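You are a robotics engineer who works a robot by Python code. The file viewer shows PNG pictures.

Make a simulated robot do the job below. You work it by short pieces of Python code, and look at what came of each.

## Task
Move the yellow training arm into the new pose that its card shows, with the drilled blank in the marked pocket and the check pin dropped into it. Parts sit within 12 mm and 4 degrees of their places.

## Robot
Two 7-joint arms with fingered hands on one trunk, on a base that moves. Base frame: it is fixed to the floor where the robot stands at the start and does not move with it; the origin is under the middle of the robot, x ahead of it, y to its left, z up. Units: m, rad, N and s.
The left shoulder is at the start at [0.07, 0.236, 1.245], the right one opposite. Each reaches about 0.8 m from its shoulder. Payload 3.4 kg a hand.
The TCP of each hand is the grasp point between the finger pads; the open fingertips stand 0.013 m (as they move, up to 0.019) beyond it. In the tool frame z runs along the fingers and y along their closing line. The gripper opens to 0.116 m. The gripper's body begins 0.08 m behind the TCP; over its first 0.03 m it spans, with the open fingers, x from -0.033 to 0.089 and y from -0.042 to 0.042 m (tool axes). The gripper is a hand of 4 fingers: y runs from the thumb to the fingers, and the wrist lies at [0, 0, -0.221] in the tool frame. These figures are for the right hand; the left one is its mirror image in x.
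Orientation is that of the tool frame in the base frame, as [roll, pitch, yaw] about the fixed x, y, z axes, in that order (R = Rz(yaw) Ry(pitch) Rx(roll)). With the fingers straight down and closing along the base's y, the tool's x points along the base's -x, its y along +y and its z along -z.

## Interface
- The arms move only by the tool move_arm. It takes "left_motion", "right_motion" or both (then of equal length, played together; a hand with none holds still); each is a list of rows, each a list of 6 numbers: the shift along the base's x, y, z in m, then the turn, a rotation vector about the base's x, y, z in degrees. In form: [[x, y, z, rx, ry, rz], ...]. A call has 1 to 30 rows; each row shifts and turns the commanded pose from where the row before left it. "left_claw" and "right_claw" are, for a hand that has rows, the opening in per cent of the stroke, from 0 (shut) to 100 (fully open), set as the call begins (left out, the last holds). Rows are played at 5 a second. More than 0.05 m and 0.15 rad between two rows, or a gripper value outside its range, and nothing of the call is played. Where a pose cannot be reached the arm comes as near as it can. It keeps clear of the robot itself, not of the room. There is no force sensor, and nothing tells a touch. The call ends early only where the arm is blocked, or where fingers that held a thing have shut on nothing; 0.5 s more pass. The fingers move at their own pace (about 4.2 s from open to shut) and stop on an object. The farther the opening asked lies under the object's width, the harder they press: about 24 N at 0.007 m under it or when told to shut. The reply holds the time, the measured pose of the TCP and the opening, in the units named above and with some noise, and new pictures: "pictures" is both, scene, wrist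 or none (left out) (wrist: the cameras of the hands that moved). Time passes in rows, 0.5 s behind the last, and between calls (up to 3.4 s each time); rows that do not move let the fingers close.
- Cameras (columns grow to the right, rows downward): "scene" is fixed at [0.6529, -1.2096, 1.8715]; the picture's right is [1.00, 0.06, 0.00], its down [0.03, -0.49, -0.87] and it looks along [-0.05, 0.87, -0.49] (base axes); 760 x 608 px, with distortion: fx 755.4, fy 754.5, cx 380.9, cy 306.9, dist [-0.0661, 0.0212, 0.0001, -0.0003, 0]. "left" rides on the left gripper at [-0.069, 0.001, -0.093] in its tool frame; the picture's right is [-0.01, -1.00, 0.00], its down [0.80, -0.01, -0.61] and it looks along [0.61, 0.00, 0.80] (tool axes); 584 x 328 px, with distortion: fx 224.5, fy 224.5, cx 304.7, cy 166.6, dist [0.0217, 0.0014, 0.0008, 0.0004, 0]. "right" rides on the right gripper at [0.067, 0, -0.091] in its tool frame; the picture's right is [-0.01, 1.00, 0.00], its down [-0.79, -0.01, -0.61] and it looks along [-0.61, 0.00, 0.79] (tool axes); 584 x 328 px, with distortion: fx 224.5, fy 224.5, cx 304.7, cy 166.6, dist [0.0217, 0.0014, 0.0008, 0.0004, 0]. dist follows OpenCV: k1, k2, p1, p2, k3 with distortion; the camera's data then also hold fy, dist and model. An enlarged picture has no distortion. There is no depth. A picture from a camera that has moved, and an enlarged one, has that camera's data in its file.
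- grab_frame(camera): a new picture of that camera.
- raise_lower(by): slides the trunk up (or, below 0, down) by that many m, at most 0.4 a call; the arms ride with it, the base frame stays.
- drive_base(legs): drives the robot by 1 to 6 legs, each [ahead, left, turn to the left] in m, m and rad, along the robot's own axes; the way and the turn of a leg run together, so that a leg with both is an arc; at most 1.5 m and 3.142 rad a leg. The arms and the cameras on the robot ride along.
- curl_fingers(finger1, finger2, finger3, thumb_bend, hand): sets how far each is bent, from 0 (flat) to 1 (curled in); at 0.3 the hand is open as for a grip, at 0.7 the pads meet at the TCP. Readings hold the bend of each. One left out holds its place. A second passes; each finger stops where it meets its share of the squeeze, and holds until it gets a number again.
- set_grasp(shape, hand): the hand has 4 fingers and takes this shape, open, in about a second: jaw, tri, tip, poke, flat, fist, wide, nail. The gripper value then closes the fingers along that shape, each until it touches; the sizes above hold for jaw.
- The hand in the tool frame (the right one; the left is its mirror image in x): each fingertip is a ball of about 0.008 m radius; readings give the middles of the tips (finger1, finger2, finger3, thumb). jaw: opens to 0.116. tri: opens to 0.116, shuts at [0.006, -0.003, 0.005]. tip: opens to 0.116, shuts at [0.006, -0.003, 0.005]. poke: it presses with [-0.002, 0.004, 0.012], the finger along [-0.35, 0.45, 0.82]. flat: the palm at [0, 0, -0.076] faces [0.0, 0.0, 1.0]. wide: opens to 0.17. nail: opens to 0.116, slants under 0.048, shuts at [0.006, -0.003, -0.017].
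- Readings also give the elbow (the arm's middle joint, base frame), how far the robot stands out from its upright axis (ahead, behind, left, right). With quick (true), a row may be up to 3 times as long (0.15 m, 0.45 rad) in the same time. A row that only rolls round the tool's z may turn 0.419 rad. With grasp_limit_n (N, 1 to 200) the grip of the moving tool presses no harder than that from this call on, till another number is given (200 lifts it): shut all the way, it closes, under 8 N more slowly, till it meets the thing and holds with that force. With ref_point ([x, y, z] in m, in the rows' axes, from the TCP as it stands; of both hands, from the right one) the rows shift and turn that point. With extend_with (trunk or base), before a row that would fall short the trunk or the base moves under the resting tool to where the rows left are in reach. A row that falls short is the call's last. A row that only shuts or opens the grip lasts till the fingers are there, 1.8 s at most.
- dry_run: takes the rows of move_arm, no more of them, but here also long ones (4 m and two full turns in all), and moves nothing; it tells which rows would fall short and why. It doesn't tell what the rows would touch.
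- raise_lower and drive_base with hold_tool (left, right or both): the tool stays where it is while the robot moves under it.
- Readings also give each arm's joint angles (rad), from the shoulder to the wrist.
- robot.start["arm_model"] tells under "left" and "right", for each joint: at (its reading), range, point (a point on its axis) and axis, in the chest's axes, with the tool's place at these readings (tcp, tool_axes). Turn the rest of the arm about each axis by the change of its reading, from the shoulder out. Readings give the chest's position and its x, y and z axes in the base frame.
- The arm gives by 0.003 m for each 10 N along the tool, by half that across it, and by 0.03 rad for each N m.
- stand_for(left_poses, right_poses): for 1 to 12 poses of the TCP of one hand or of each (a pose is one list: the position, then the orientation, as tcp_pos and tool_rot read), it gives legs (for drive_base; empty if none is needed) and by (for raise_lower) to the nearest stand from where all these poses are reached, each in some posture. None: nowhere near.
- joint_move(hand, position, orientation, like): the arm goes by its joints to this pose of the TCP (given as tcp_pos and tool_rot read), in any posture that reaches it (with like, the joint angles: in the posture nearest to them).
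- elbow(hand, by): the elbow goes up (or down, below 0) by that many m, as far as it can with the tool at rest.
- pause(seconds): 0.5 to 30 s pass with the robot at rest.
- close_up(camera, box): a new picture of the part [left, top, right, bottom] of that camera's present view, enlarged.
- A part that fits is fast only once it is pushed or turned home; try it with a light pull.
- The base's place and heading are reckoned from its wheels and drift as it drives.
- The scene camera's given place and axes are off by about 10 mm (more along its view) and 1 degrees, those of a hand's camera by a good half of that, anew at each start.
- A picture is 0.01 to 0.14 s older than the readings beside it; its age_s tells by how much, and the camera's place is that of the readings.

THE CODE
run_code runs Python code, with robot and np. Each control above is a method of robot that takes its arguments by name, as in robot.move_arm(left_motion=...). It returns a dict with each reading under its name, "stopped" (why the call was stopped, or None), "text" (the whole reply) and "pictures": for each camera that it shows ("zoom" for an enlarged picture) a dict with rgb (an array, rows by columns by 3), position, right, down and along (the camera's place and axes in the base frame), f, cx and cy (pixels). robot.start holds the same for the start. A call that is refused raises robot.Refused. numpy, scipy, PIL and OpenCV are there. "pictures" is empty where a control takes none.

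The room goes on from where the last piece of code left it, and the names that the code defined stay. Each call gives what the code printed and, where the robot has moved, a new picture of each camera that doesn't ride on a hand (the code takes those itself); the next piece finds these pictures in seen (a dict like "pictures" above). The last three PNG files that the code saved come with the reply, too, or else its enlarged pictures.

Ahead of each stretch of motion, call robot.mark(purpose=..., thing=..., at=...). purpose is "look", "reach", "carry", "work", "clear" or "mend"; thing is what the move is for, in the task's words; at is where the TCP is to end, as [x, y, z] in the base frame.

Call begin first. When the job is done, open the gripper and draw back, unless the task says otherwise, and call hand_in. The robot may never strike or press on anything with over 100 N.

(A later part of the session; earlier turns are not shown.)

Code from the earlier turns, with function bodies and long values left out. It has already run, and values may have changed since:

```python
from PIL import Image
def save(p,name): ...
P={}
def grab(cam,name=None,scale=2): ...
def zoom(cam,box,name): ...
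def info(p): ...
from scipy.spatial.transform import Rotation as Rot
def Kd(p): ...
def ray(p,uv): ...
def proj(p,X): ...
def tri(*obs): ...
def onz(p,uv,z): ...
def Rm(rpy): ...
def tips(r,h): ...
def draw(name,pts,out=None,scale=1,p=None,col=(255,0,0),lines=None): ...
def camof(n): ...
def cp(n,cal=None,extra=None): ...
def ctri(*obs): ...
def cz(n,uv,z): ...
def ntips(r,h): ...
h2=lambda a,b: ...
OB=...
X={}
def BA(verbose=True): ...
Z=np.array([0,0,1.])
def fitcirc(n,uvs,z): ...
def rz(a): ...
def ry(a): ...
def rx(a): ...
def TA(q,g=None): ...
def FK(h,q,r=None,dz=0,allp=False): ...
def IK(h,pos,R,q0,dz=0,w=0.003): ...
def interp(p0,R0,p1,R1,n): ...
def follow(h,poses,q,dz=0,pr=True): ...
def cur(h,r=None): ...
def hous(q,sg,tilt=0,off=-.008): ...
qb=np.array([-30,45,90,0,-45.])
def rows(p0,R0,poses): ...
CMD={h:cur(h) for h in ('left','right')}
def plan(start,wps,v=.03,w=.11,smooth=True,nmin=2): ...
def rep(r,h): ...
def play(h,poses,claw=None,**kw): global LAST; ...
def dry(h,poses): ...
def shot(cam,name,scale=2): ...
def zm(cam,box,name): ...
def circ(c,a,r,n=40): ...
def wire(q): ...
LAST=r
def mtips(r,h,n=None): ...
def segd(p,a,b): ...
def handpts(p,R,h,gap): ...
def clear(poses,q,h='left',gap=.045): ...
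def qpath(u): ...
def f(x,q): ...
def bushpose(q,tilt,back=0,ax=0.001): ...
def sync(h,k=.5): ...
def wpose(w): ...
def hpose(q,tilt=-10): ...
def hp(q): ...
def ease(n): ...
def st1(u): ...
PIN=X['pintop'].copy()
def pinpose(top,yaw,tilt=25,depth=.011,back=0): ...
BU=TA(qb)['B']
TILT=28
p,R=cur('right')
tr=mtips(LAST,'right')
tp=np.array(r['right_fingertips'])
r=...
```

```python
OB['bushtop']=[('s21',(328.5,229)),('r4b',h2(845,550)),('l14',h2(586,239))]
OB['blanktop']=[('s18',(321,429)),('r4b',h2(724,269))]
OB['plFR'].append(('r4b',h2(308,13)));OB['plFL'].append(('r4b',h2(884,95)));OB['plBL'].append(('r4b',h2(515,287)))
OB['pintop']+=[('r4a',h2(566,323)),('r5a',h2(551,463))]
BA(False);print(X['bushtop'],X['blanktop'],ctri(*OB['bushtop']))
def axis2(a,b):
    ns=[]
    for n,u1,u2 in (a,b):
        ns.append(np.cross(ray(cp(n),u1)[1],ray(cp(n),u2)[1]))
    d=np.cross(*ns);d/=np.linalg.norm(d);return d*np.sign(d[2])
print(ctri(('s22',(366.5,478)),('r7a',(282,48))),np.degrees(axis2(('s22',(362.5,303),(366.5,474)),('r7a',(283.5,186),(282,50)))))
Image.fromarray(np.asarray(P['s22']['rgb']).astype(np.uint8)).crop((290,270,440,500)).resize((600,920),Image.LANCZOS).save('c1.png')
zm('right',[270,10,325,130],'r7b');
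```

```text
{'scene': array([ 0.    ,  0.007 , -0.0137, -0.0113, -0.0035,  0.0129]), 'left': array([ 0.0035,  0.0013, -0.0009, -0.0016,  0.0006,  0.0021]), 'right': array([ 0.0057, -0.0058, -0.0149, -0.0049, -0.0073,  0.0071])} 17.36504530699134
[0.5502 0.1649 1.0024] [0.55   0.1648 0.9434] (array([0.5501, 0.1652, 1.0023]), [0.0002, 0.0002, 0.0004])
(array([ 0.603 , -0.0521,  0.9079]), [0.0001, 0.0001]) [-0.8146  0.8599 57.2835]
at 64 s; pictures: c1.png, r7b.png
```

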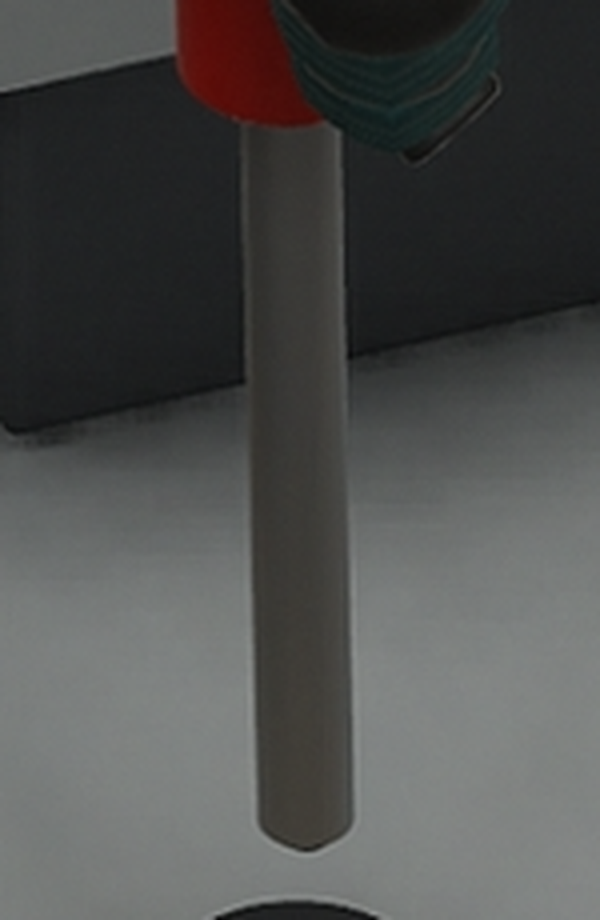

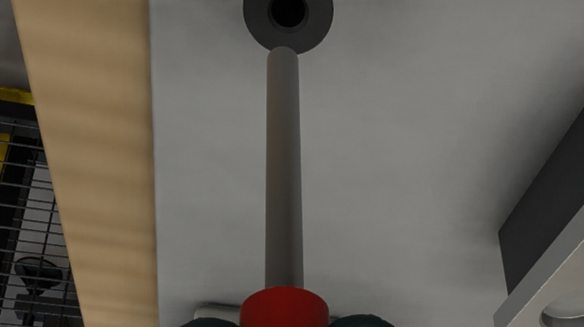

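```python
tipw=ctri(('s22',(366.5,478)),('r7a',(282,48)))[0];axw=axis2(('s22',(362.8,303),(366.2,474)),('r7b',(284.5,280),(283,62)));print(np.degrees(axw))
sync('right',.7)
p,R=cur('right');tipt=R.T@(tipw-p)
dR=Rot.from_rotvec(np.cross(axw,Z)).as_matrix();Rc=dR@CMD['right'][1];Rt=dR@R
def tp_(x): return np.array(x)-Rt@tipt,Rc
BT=X['bushtop']
pl=plan(CMD['right'],[tp_([.597,-.02,.98]),tp_([.566,.10,1.032]),tp_(BT+[0,-.004,.024]),tp_(BT+[0,0,.010])],v=.02)
d=robot.dry_run(right_motion=rows(*CMD['right'],pl+[tp_(BT-[0,0,.07])]))['text'];print(d)
if 'every row' in d:
    r=play('right',pl)
    shot('right','r8');zm('right',[270,0,325,100],'r8b');zm('scene',[335,262,415,352],'s23')
```

```text
[-0.647   0.7414 57.2873]
every row is in reach
right fingertips at the last pose, as now bent (base frame): [[0.541, 0.176, 1.02], [0.573, 0.189, 1.037], [0.58, 0.18, 1.036], [0.557, 0.153, 1.019]]
t 69.2 stopped None | pos [0.561  0.1736 1.1127] err mm [ 1.  -0.8  2.2] rot err [ 0.1 -0.   0.3] gap 0.0094 bend [0.67, 0.71, 0.71, 0.64] 
 q [1.562, -0.197, -1.316, 0.99, -1.963, 1.351, 2.129] elbow [0.3326, -0.1554, 1.2494] chest [0.0025, 0.0027, 1.2462] 
 tips [[0.0187, 0.0126, 0.004], [-0.0183, 0.0056, 0.0045], [-0.0187, -0.0042, 0.005], [0.0192, -0.0148, 0.0042]]
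at 69 s; pictures: scene, r8.png, r8b.png, s23.png
```

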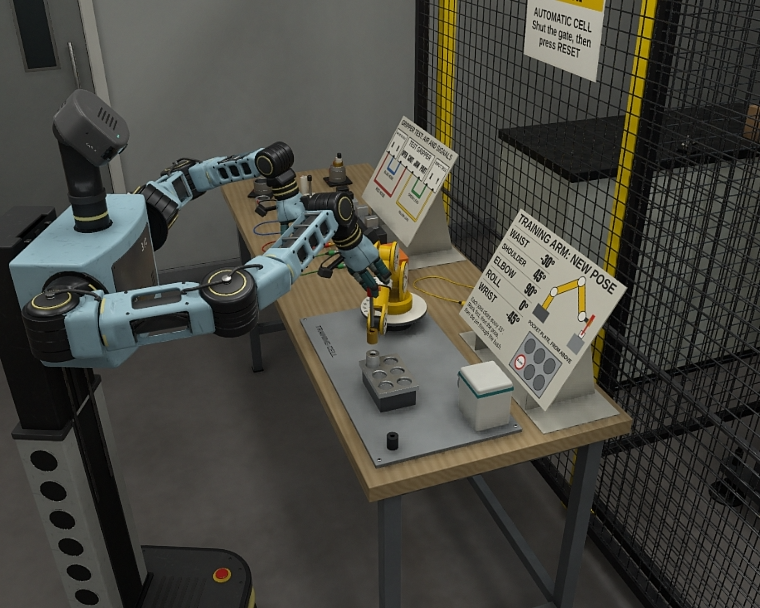

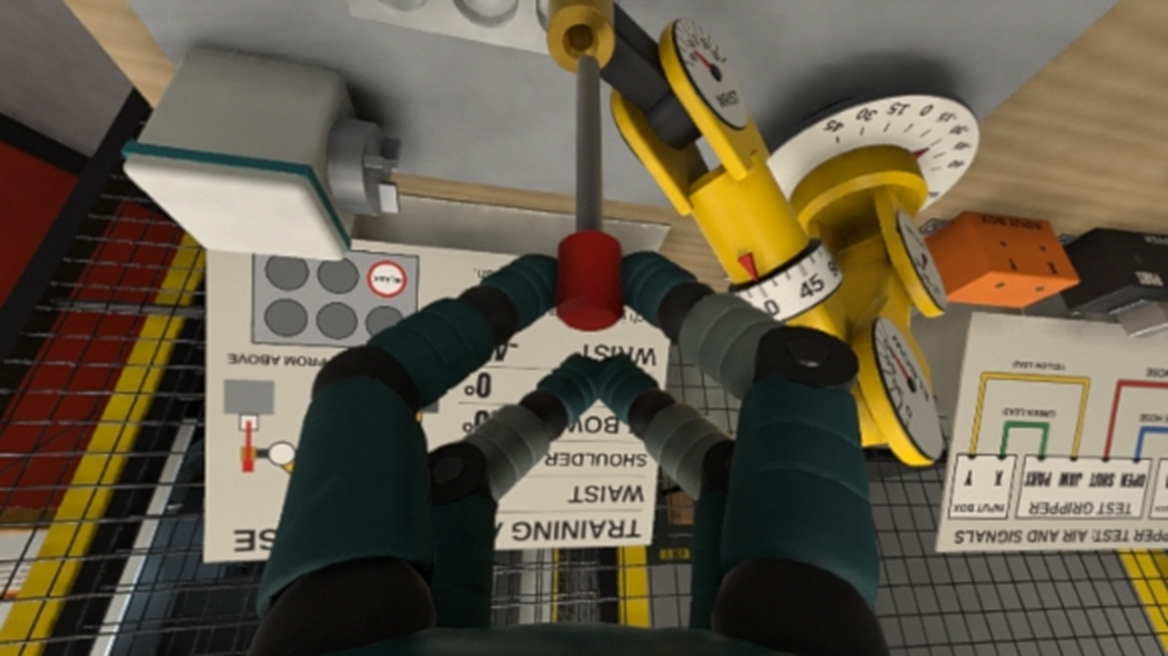

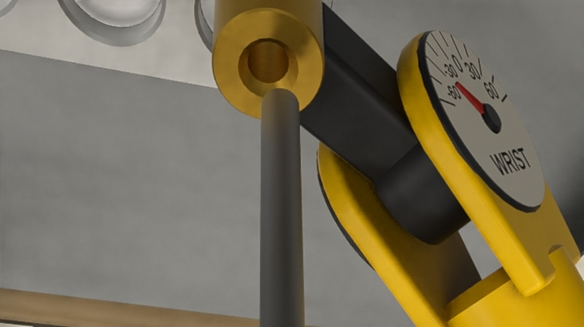

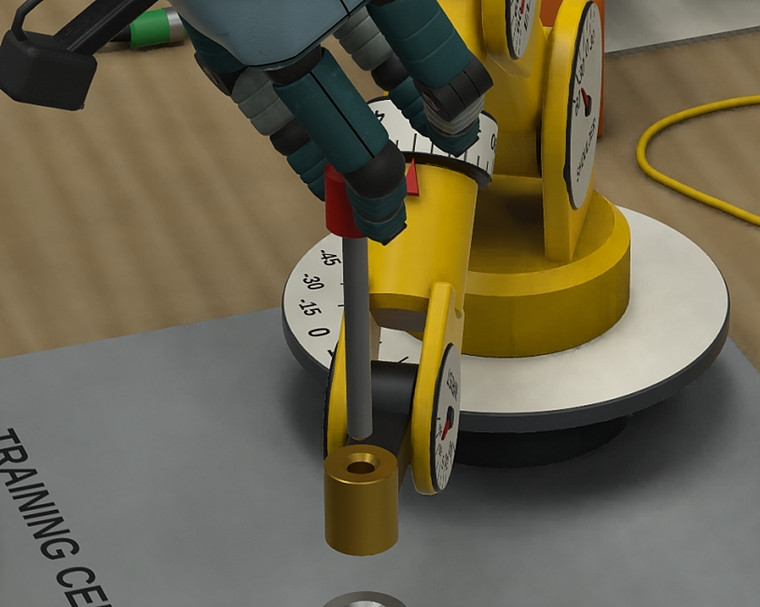

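```python
a=ctri(('s23',(359.7,435)),('r8b',(280.5,99)));b=ctri(('s23',(361,462)),('r8b',(268,67)));print(a,b,(b[0]-a[0])*1000)
print(np.degrees(axis2(('s23',(355,242),(359.5,430)),('r8b',(282,320),(280.5,110)))))
p,R=cur('right');print(p+R@tipt)
zm('left',[130,160,240,290],'l16');print(proj(cp('l16'),[a[0],b[0]]))
draw('l16',[a[0],b[0]],p=cp('l16'),scale=2,lines=[[b[0]+[0,0,.015],b[0]+[0,0,.08]]],out='l16')
```

```text
(array([0.5491, 0.1665, 1.011 ]), [0.0005, 0.0005]) (array([0.5495, 0.1637, 1.0025]), [0.0006, 0.0006]) [ 0.3954 -2.8444 -8.4959]
[-0.0713 -0.213  57.2953]
[0.5513 0.1642 1.0146]
[[301.2806  83.7226]
 [301.654   71.8645]]
at 69 s; pictures: l16.png
```

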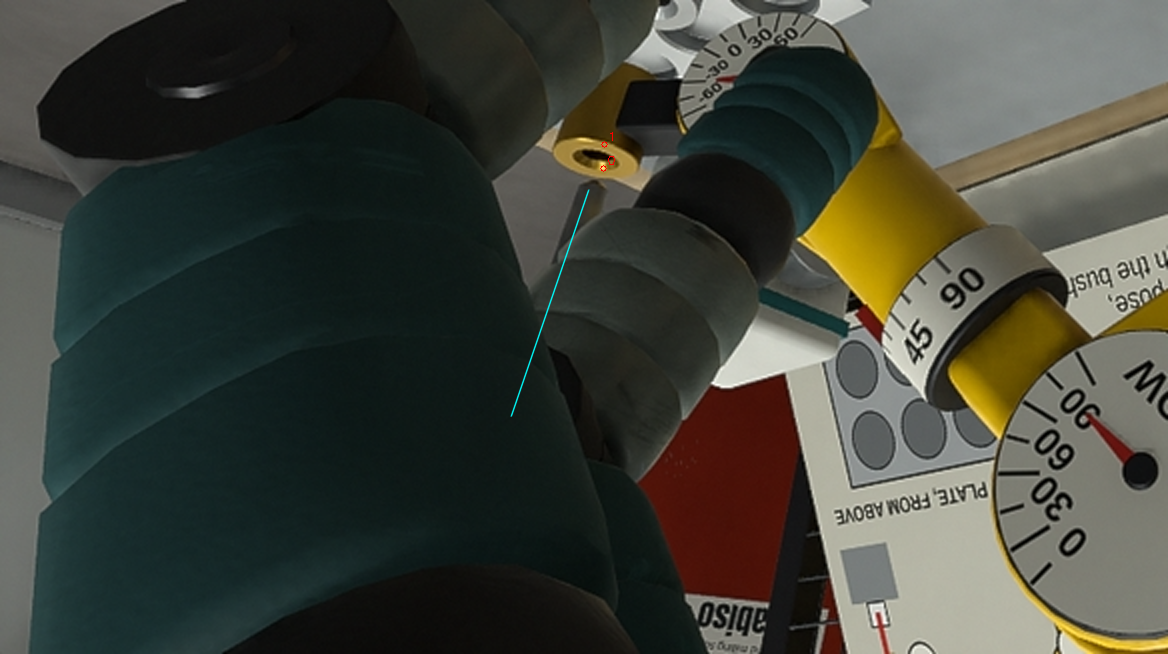

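```python
p,R=CMD['right']
r=play('right',[(p+[.0003,-.0018,-.002],R),(p+[.0004,-.0026,-.006],R)])
zm('right',[270,0,325,100],'r9b');zm('scene',[335,275,415,365],'s24');
```

```text
t 70.0 stopped None | pos [0.5619 0.1709 1.1067] err mm [ 1.5 -0.9  2.2] rot err [ 0.1 -0.   0.3] gap 0.0096 bend [0.67, 0.71, 0.71, 0.64] 
 q [1.552, -0.183, -1.323, 1.011, -1.969, 1.344, 2.136] elbow [0.3318, -0.1596, 1.2471] chest [0.0025, 0.0026, 1.2462] 
 tips [[0.0187, 0.0126, 0.004], [-0.0183, 0.0056, 0.0045], [-0.0187, -0.0042, 0.005], [0.0192, -0.0148, 0.0042]]
at 70 s; pictures: scene, r9b.png, s24.png
```

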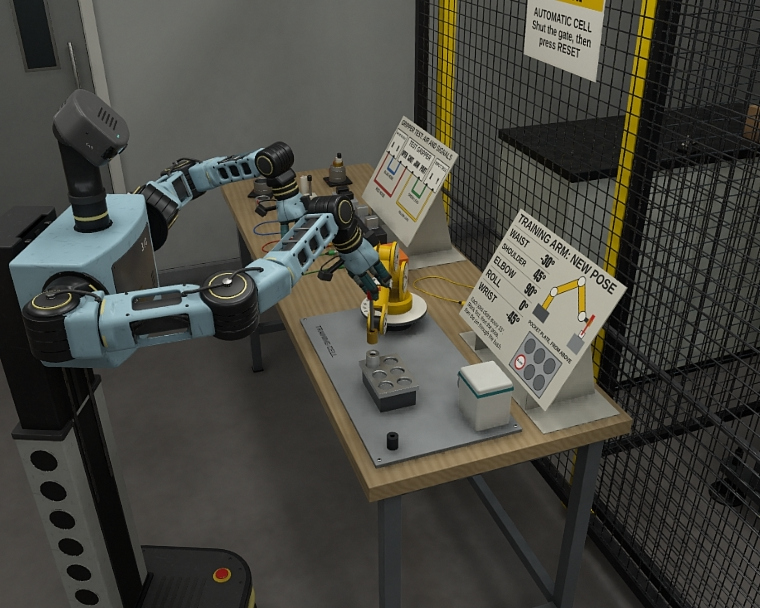

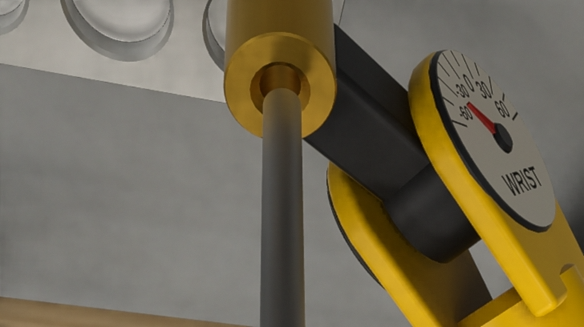

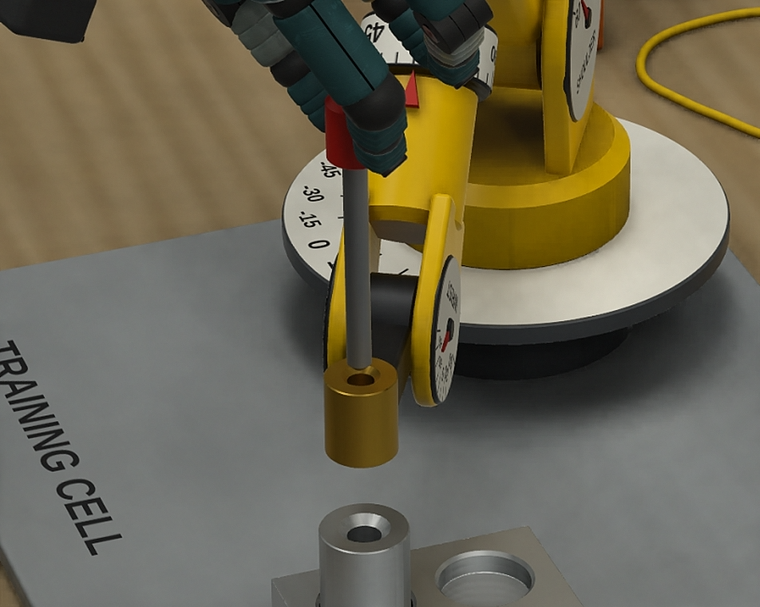

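```python
p,R=CMD['right']
r=play('right',[(p+[.0003,-.0003,-d],R) for d in (.003,.007,.012,.018,.025,.032,.039,.044)])
zm('right',[240,0,360,180],'r10b');zm('scene',[335,285,415,375],'s25');
```

```text
t 72.1 stopped None | pos [0.5616 0.17   1.0632] err mm [ 0.9 -1.5  2.7] rot err [-0.  -0.1  0.3] gap 0.0096 bend [0.67, 0.71, 0.71, 0.64] 
 q [1.475, -0.166, -1.377, 1.035, -2.012, 1.276, 2.159] elbow [0.3337, -0.1631, 1.2243] chest [0.0025, 0.0027, 1.2462] 
 tips [[0.0187, 0.0126, 0.004], [-0.0183, 0.0056, 0.0045], [-0.0187, -0.0042, 0.005], [0.0192, -0.0148, 0.0042]]
at 72 s; pictures: scene, r10b.png, s25.png
```

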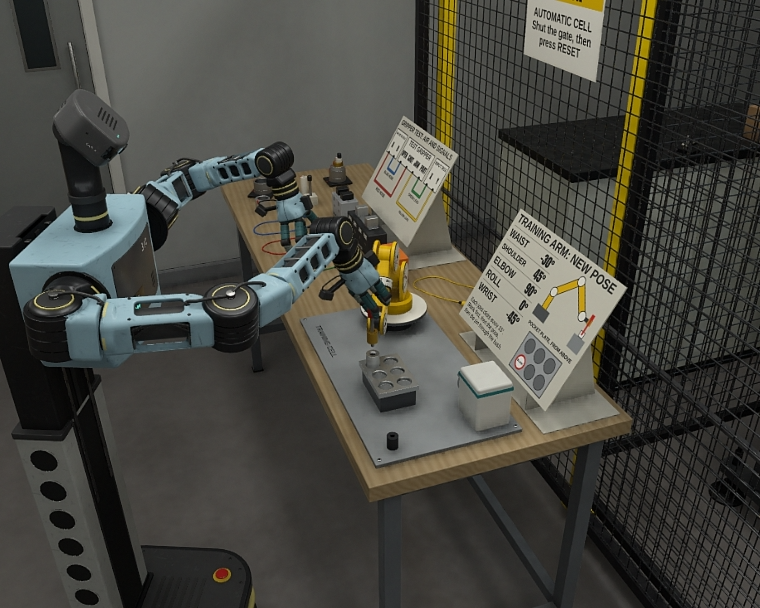

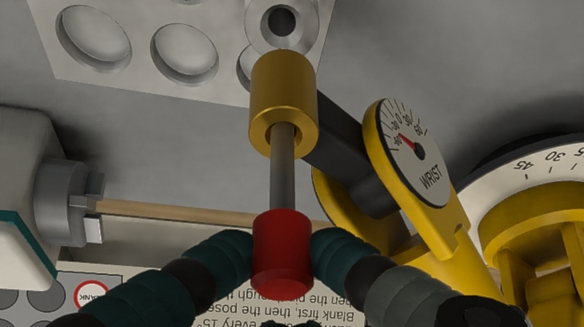

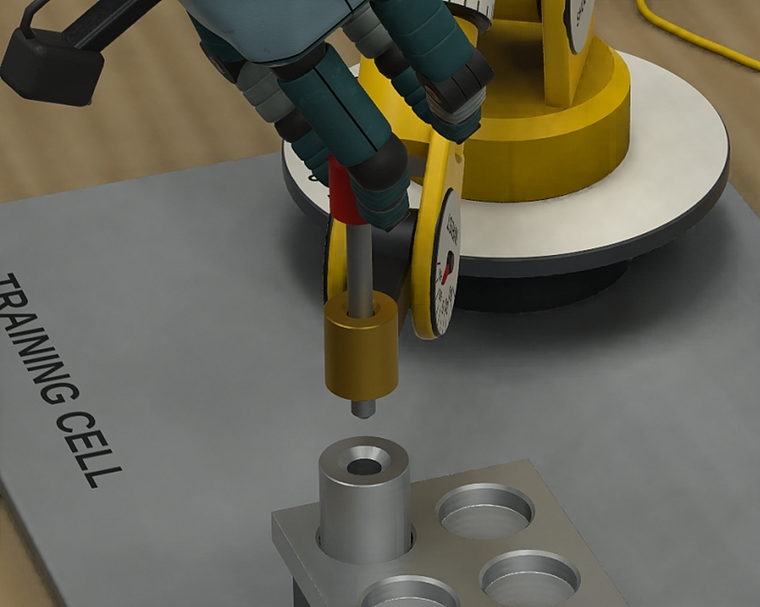

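```python
p,R=CMD['right']
r=play('right',[(p+[0,0,-d],R) for d in (.004,.010,.016,.021,.025,.028)])
zm('scene',[335,285,415,375],'s26')
pend=np.array([.46,-.04,1.10])
if r['stopped'] is None and abs(r['right_tcp_pos'][2]-1.0352)<.003:
    robot.mark(purpose='clear',thing='check pin',at=pend.tolist())
    r=play('right',[CMD['right']],claw=32)
zm('right',[240,0,360,200],'r11b');zm('scene',[335,285,415,375],'s27');
```

```text
t 73.7 stopped None | pos [0.5629 0.171  1.0338] err mm [ 2.2 -0.5  1.3] rot err [ 0.1 -0.   0.3] gap 0.0096 bend [0.67, 0.71, 0.71, 0.64] 
 q [1.429, -0.166, -1.41, 1.026, -2.039, 1.229, 2.164] elbow [0.3313, -0.1642, 1.2111] chest [0.0025, 0.0026, 1.2462] 
 tips [[0.0187, 0.0126, 0.004], [-0.0183, 0.0056, 0.0045], [-0.0187, -0.0042, 0.005], [0.0192, -0.0148, 0.0042]]
t 74.9 stopped None | pos [0.5628 0.171  1.0338] err mm [ 2.1 -0.5  1.3] rot err [ 0.1 -0.   0.3] gap 0.0374 bend [0.57, 0.57, 0.58, 0.57] 
 q [1.429, -0.166, -1.41, 1.026, -2.039, 1.229, 2.164] elbow [0.3313, -0.1642, 1.2111] chest [0.0024, 0.0027, 1.2462] 
 tips [[0.0188, 0.0256, 0.004], [-0.0196, 0.0258, 0.0052], [-0.0187, -0.0261, 0.0052], [0.0192, -0.0266, 0.0036]]
at 75 s; pictures: scene, s26.png, r11b.png, s27.png
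```

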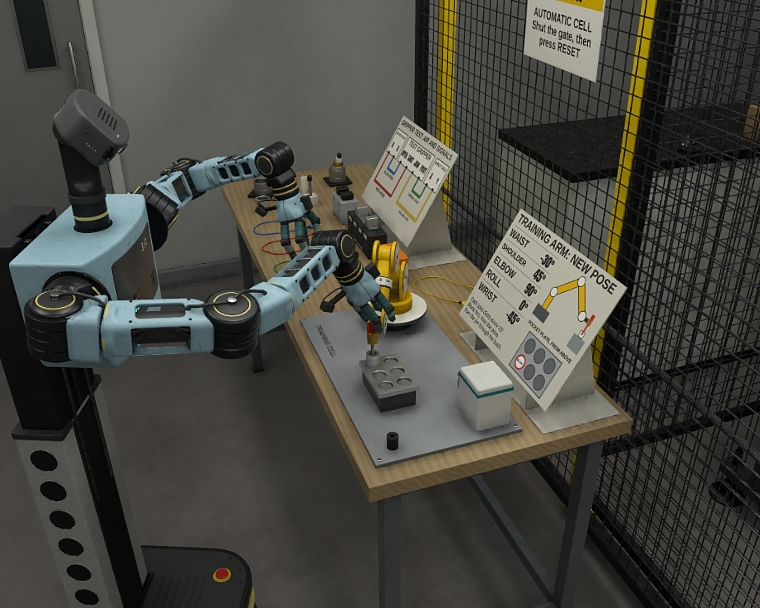

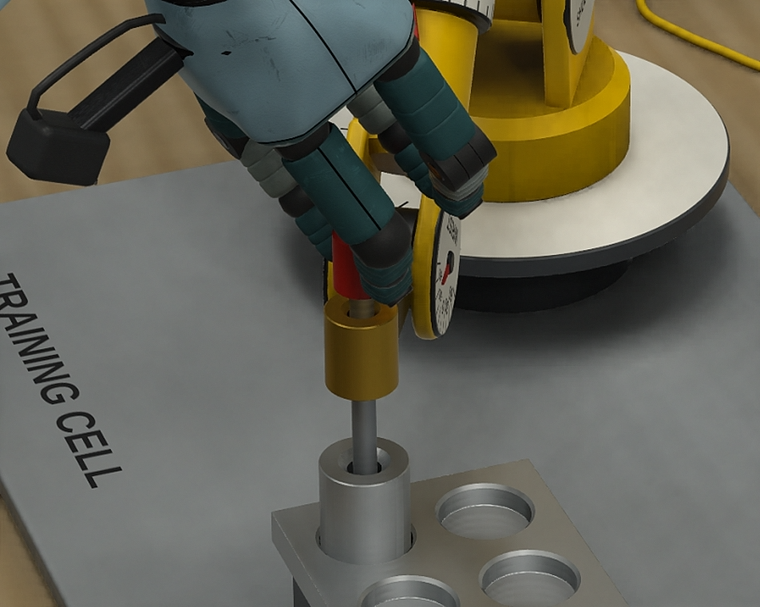

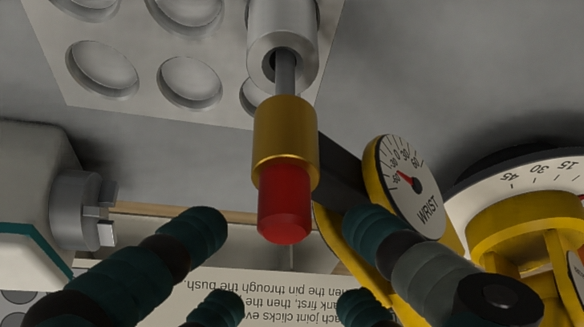

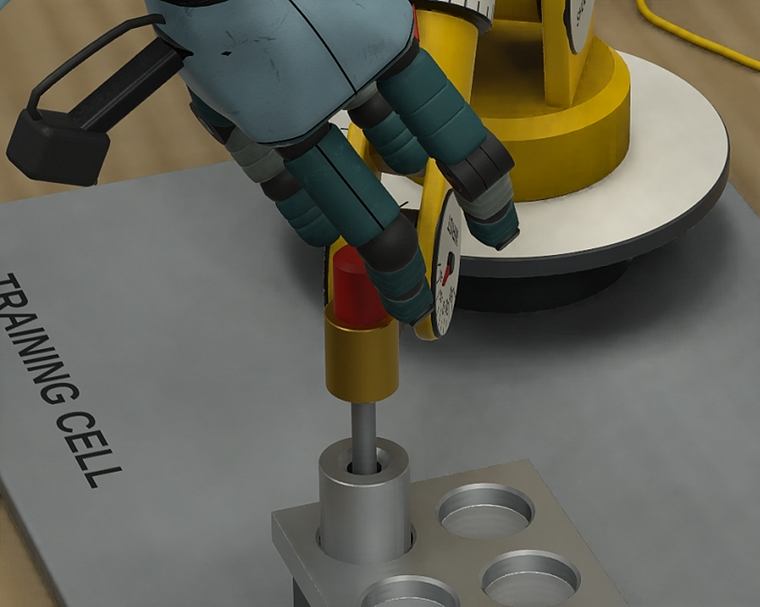

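```python
p,R=CMD['right']
pend=np.array([.45,-.06,1.12])
pl=plan(CMD['right'],[(p-.055*R[:,2],R),(pend,R)],v=.026)
print(clear(pl,qb,'right',gap=.05))
d=robot.dry_run(right_motion=rows(*CMD['right'],pl))['text'];print(d)
if 'every row' in d:
    robot.mark(purpose='clear',thing='check pin',at=pend.tolist())
    r=play('right',pl,claw=100)
zm('scene',[320,230,450,390],'s28');zm('left',[250,80,440,300],'l17');shot('right','r12')
draw('s28',[],p=cp('s28'),lines=wire(qb)[1:],out='s28')
```

```text
[0.013 0.037 0.054 0.069 0.086 0.101 0.112 0.126 0.142 0.162 0.185 0.211
 0.225]
every row is in reach
right fingertips at the last pose, as now bent (base frame): [[0.424, -0.048, 1.109], [0.452, -0.029, 1.126], [0.482, -0.071, 1.125], [0.454, -0.091, 1.108]]
t 78.1 stopped None | pos [ 0.4504 -0.0613  1.1211] err mm [ 0.4 -1.3  1.1] rot err [ 0.1 -0.   0.3] gap 0.1151 bend [0.3, 0.3, 0.3, 0.3] 
 q [1.438, 0.763, -1.185, 2.162, -1.812, 1.494, 2.313] elbow [0.2852, -0.405, 1.2239] chest [0.0034, 0.0011, 1.2453] 
 tips [[0.0193, 0.0661, 0.005], [-0.0194, 0.0657, 0.0051], [-0.0191, -0.0656, 0.0052], [0.0189, -0.0656, 0.0036]]
at 78 s; pictures: scene, l17.png, r12.png, s28.png
```

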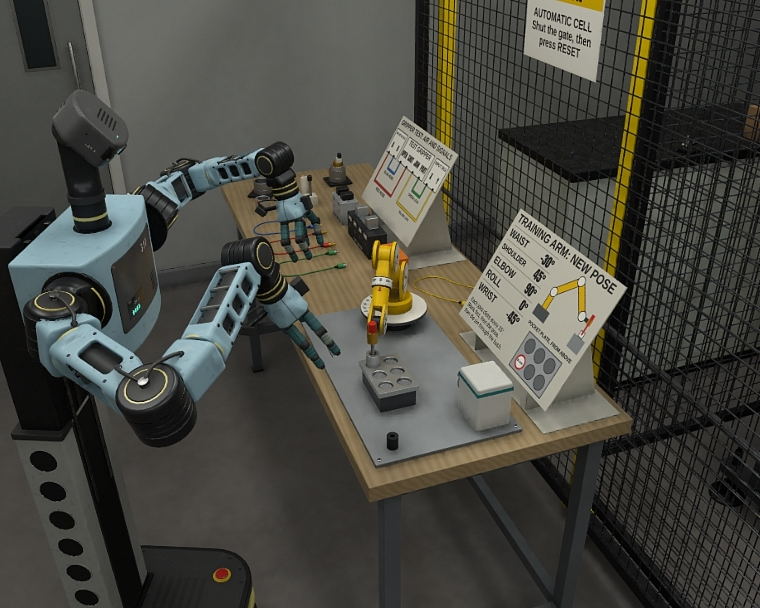

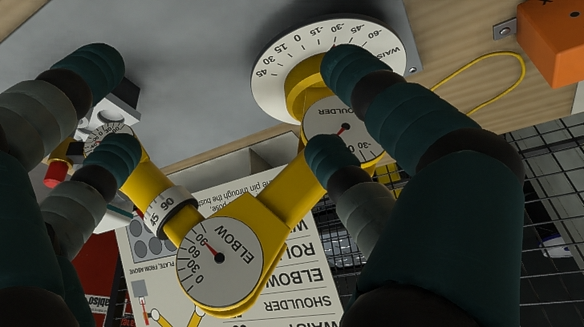

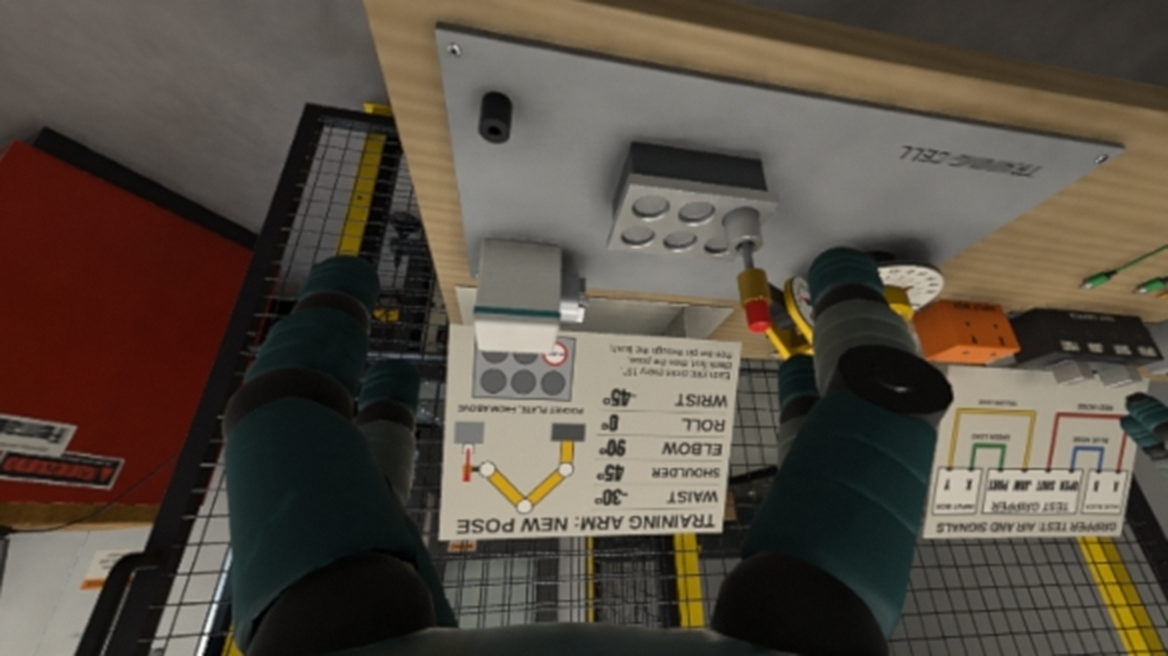

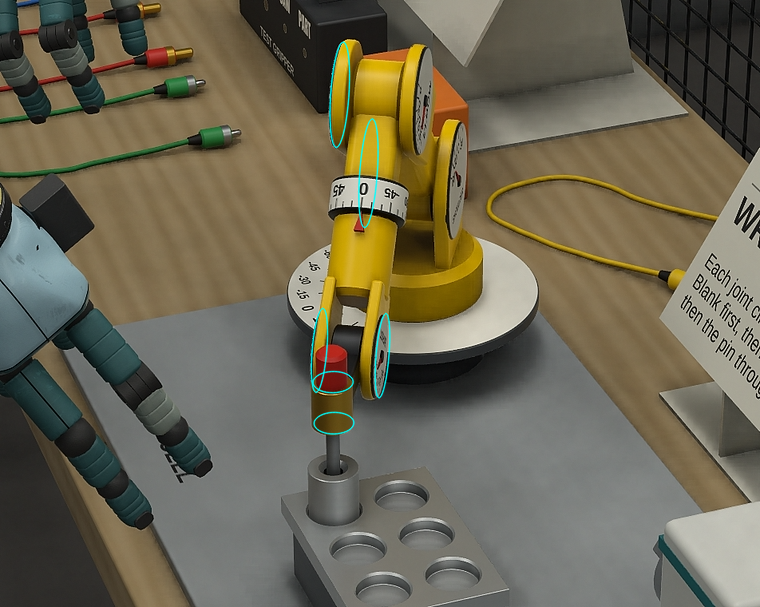

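Request:
hand_in()

```text
Handed in.
```

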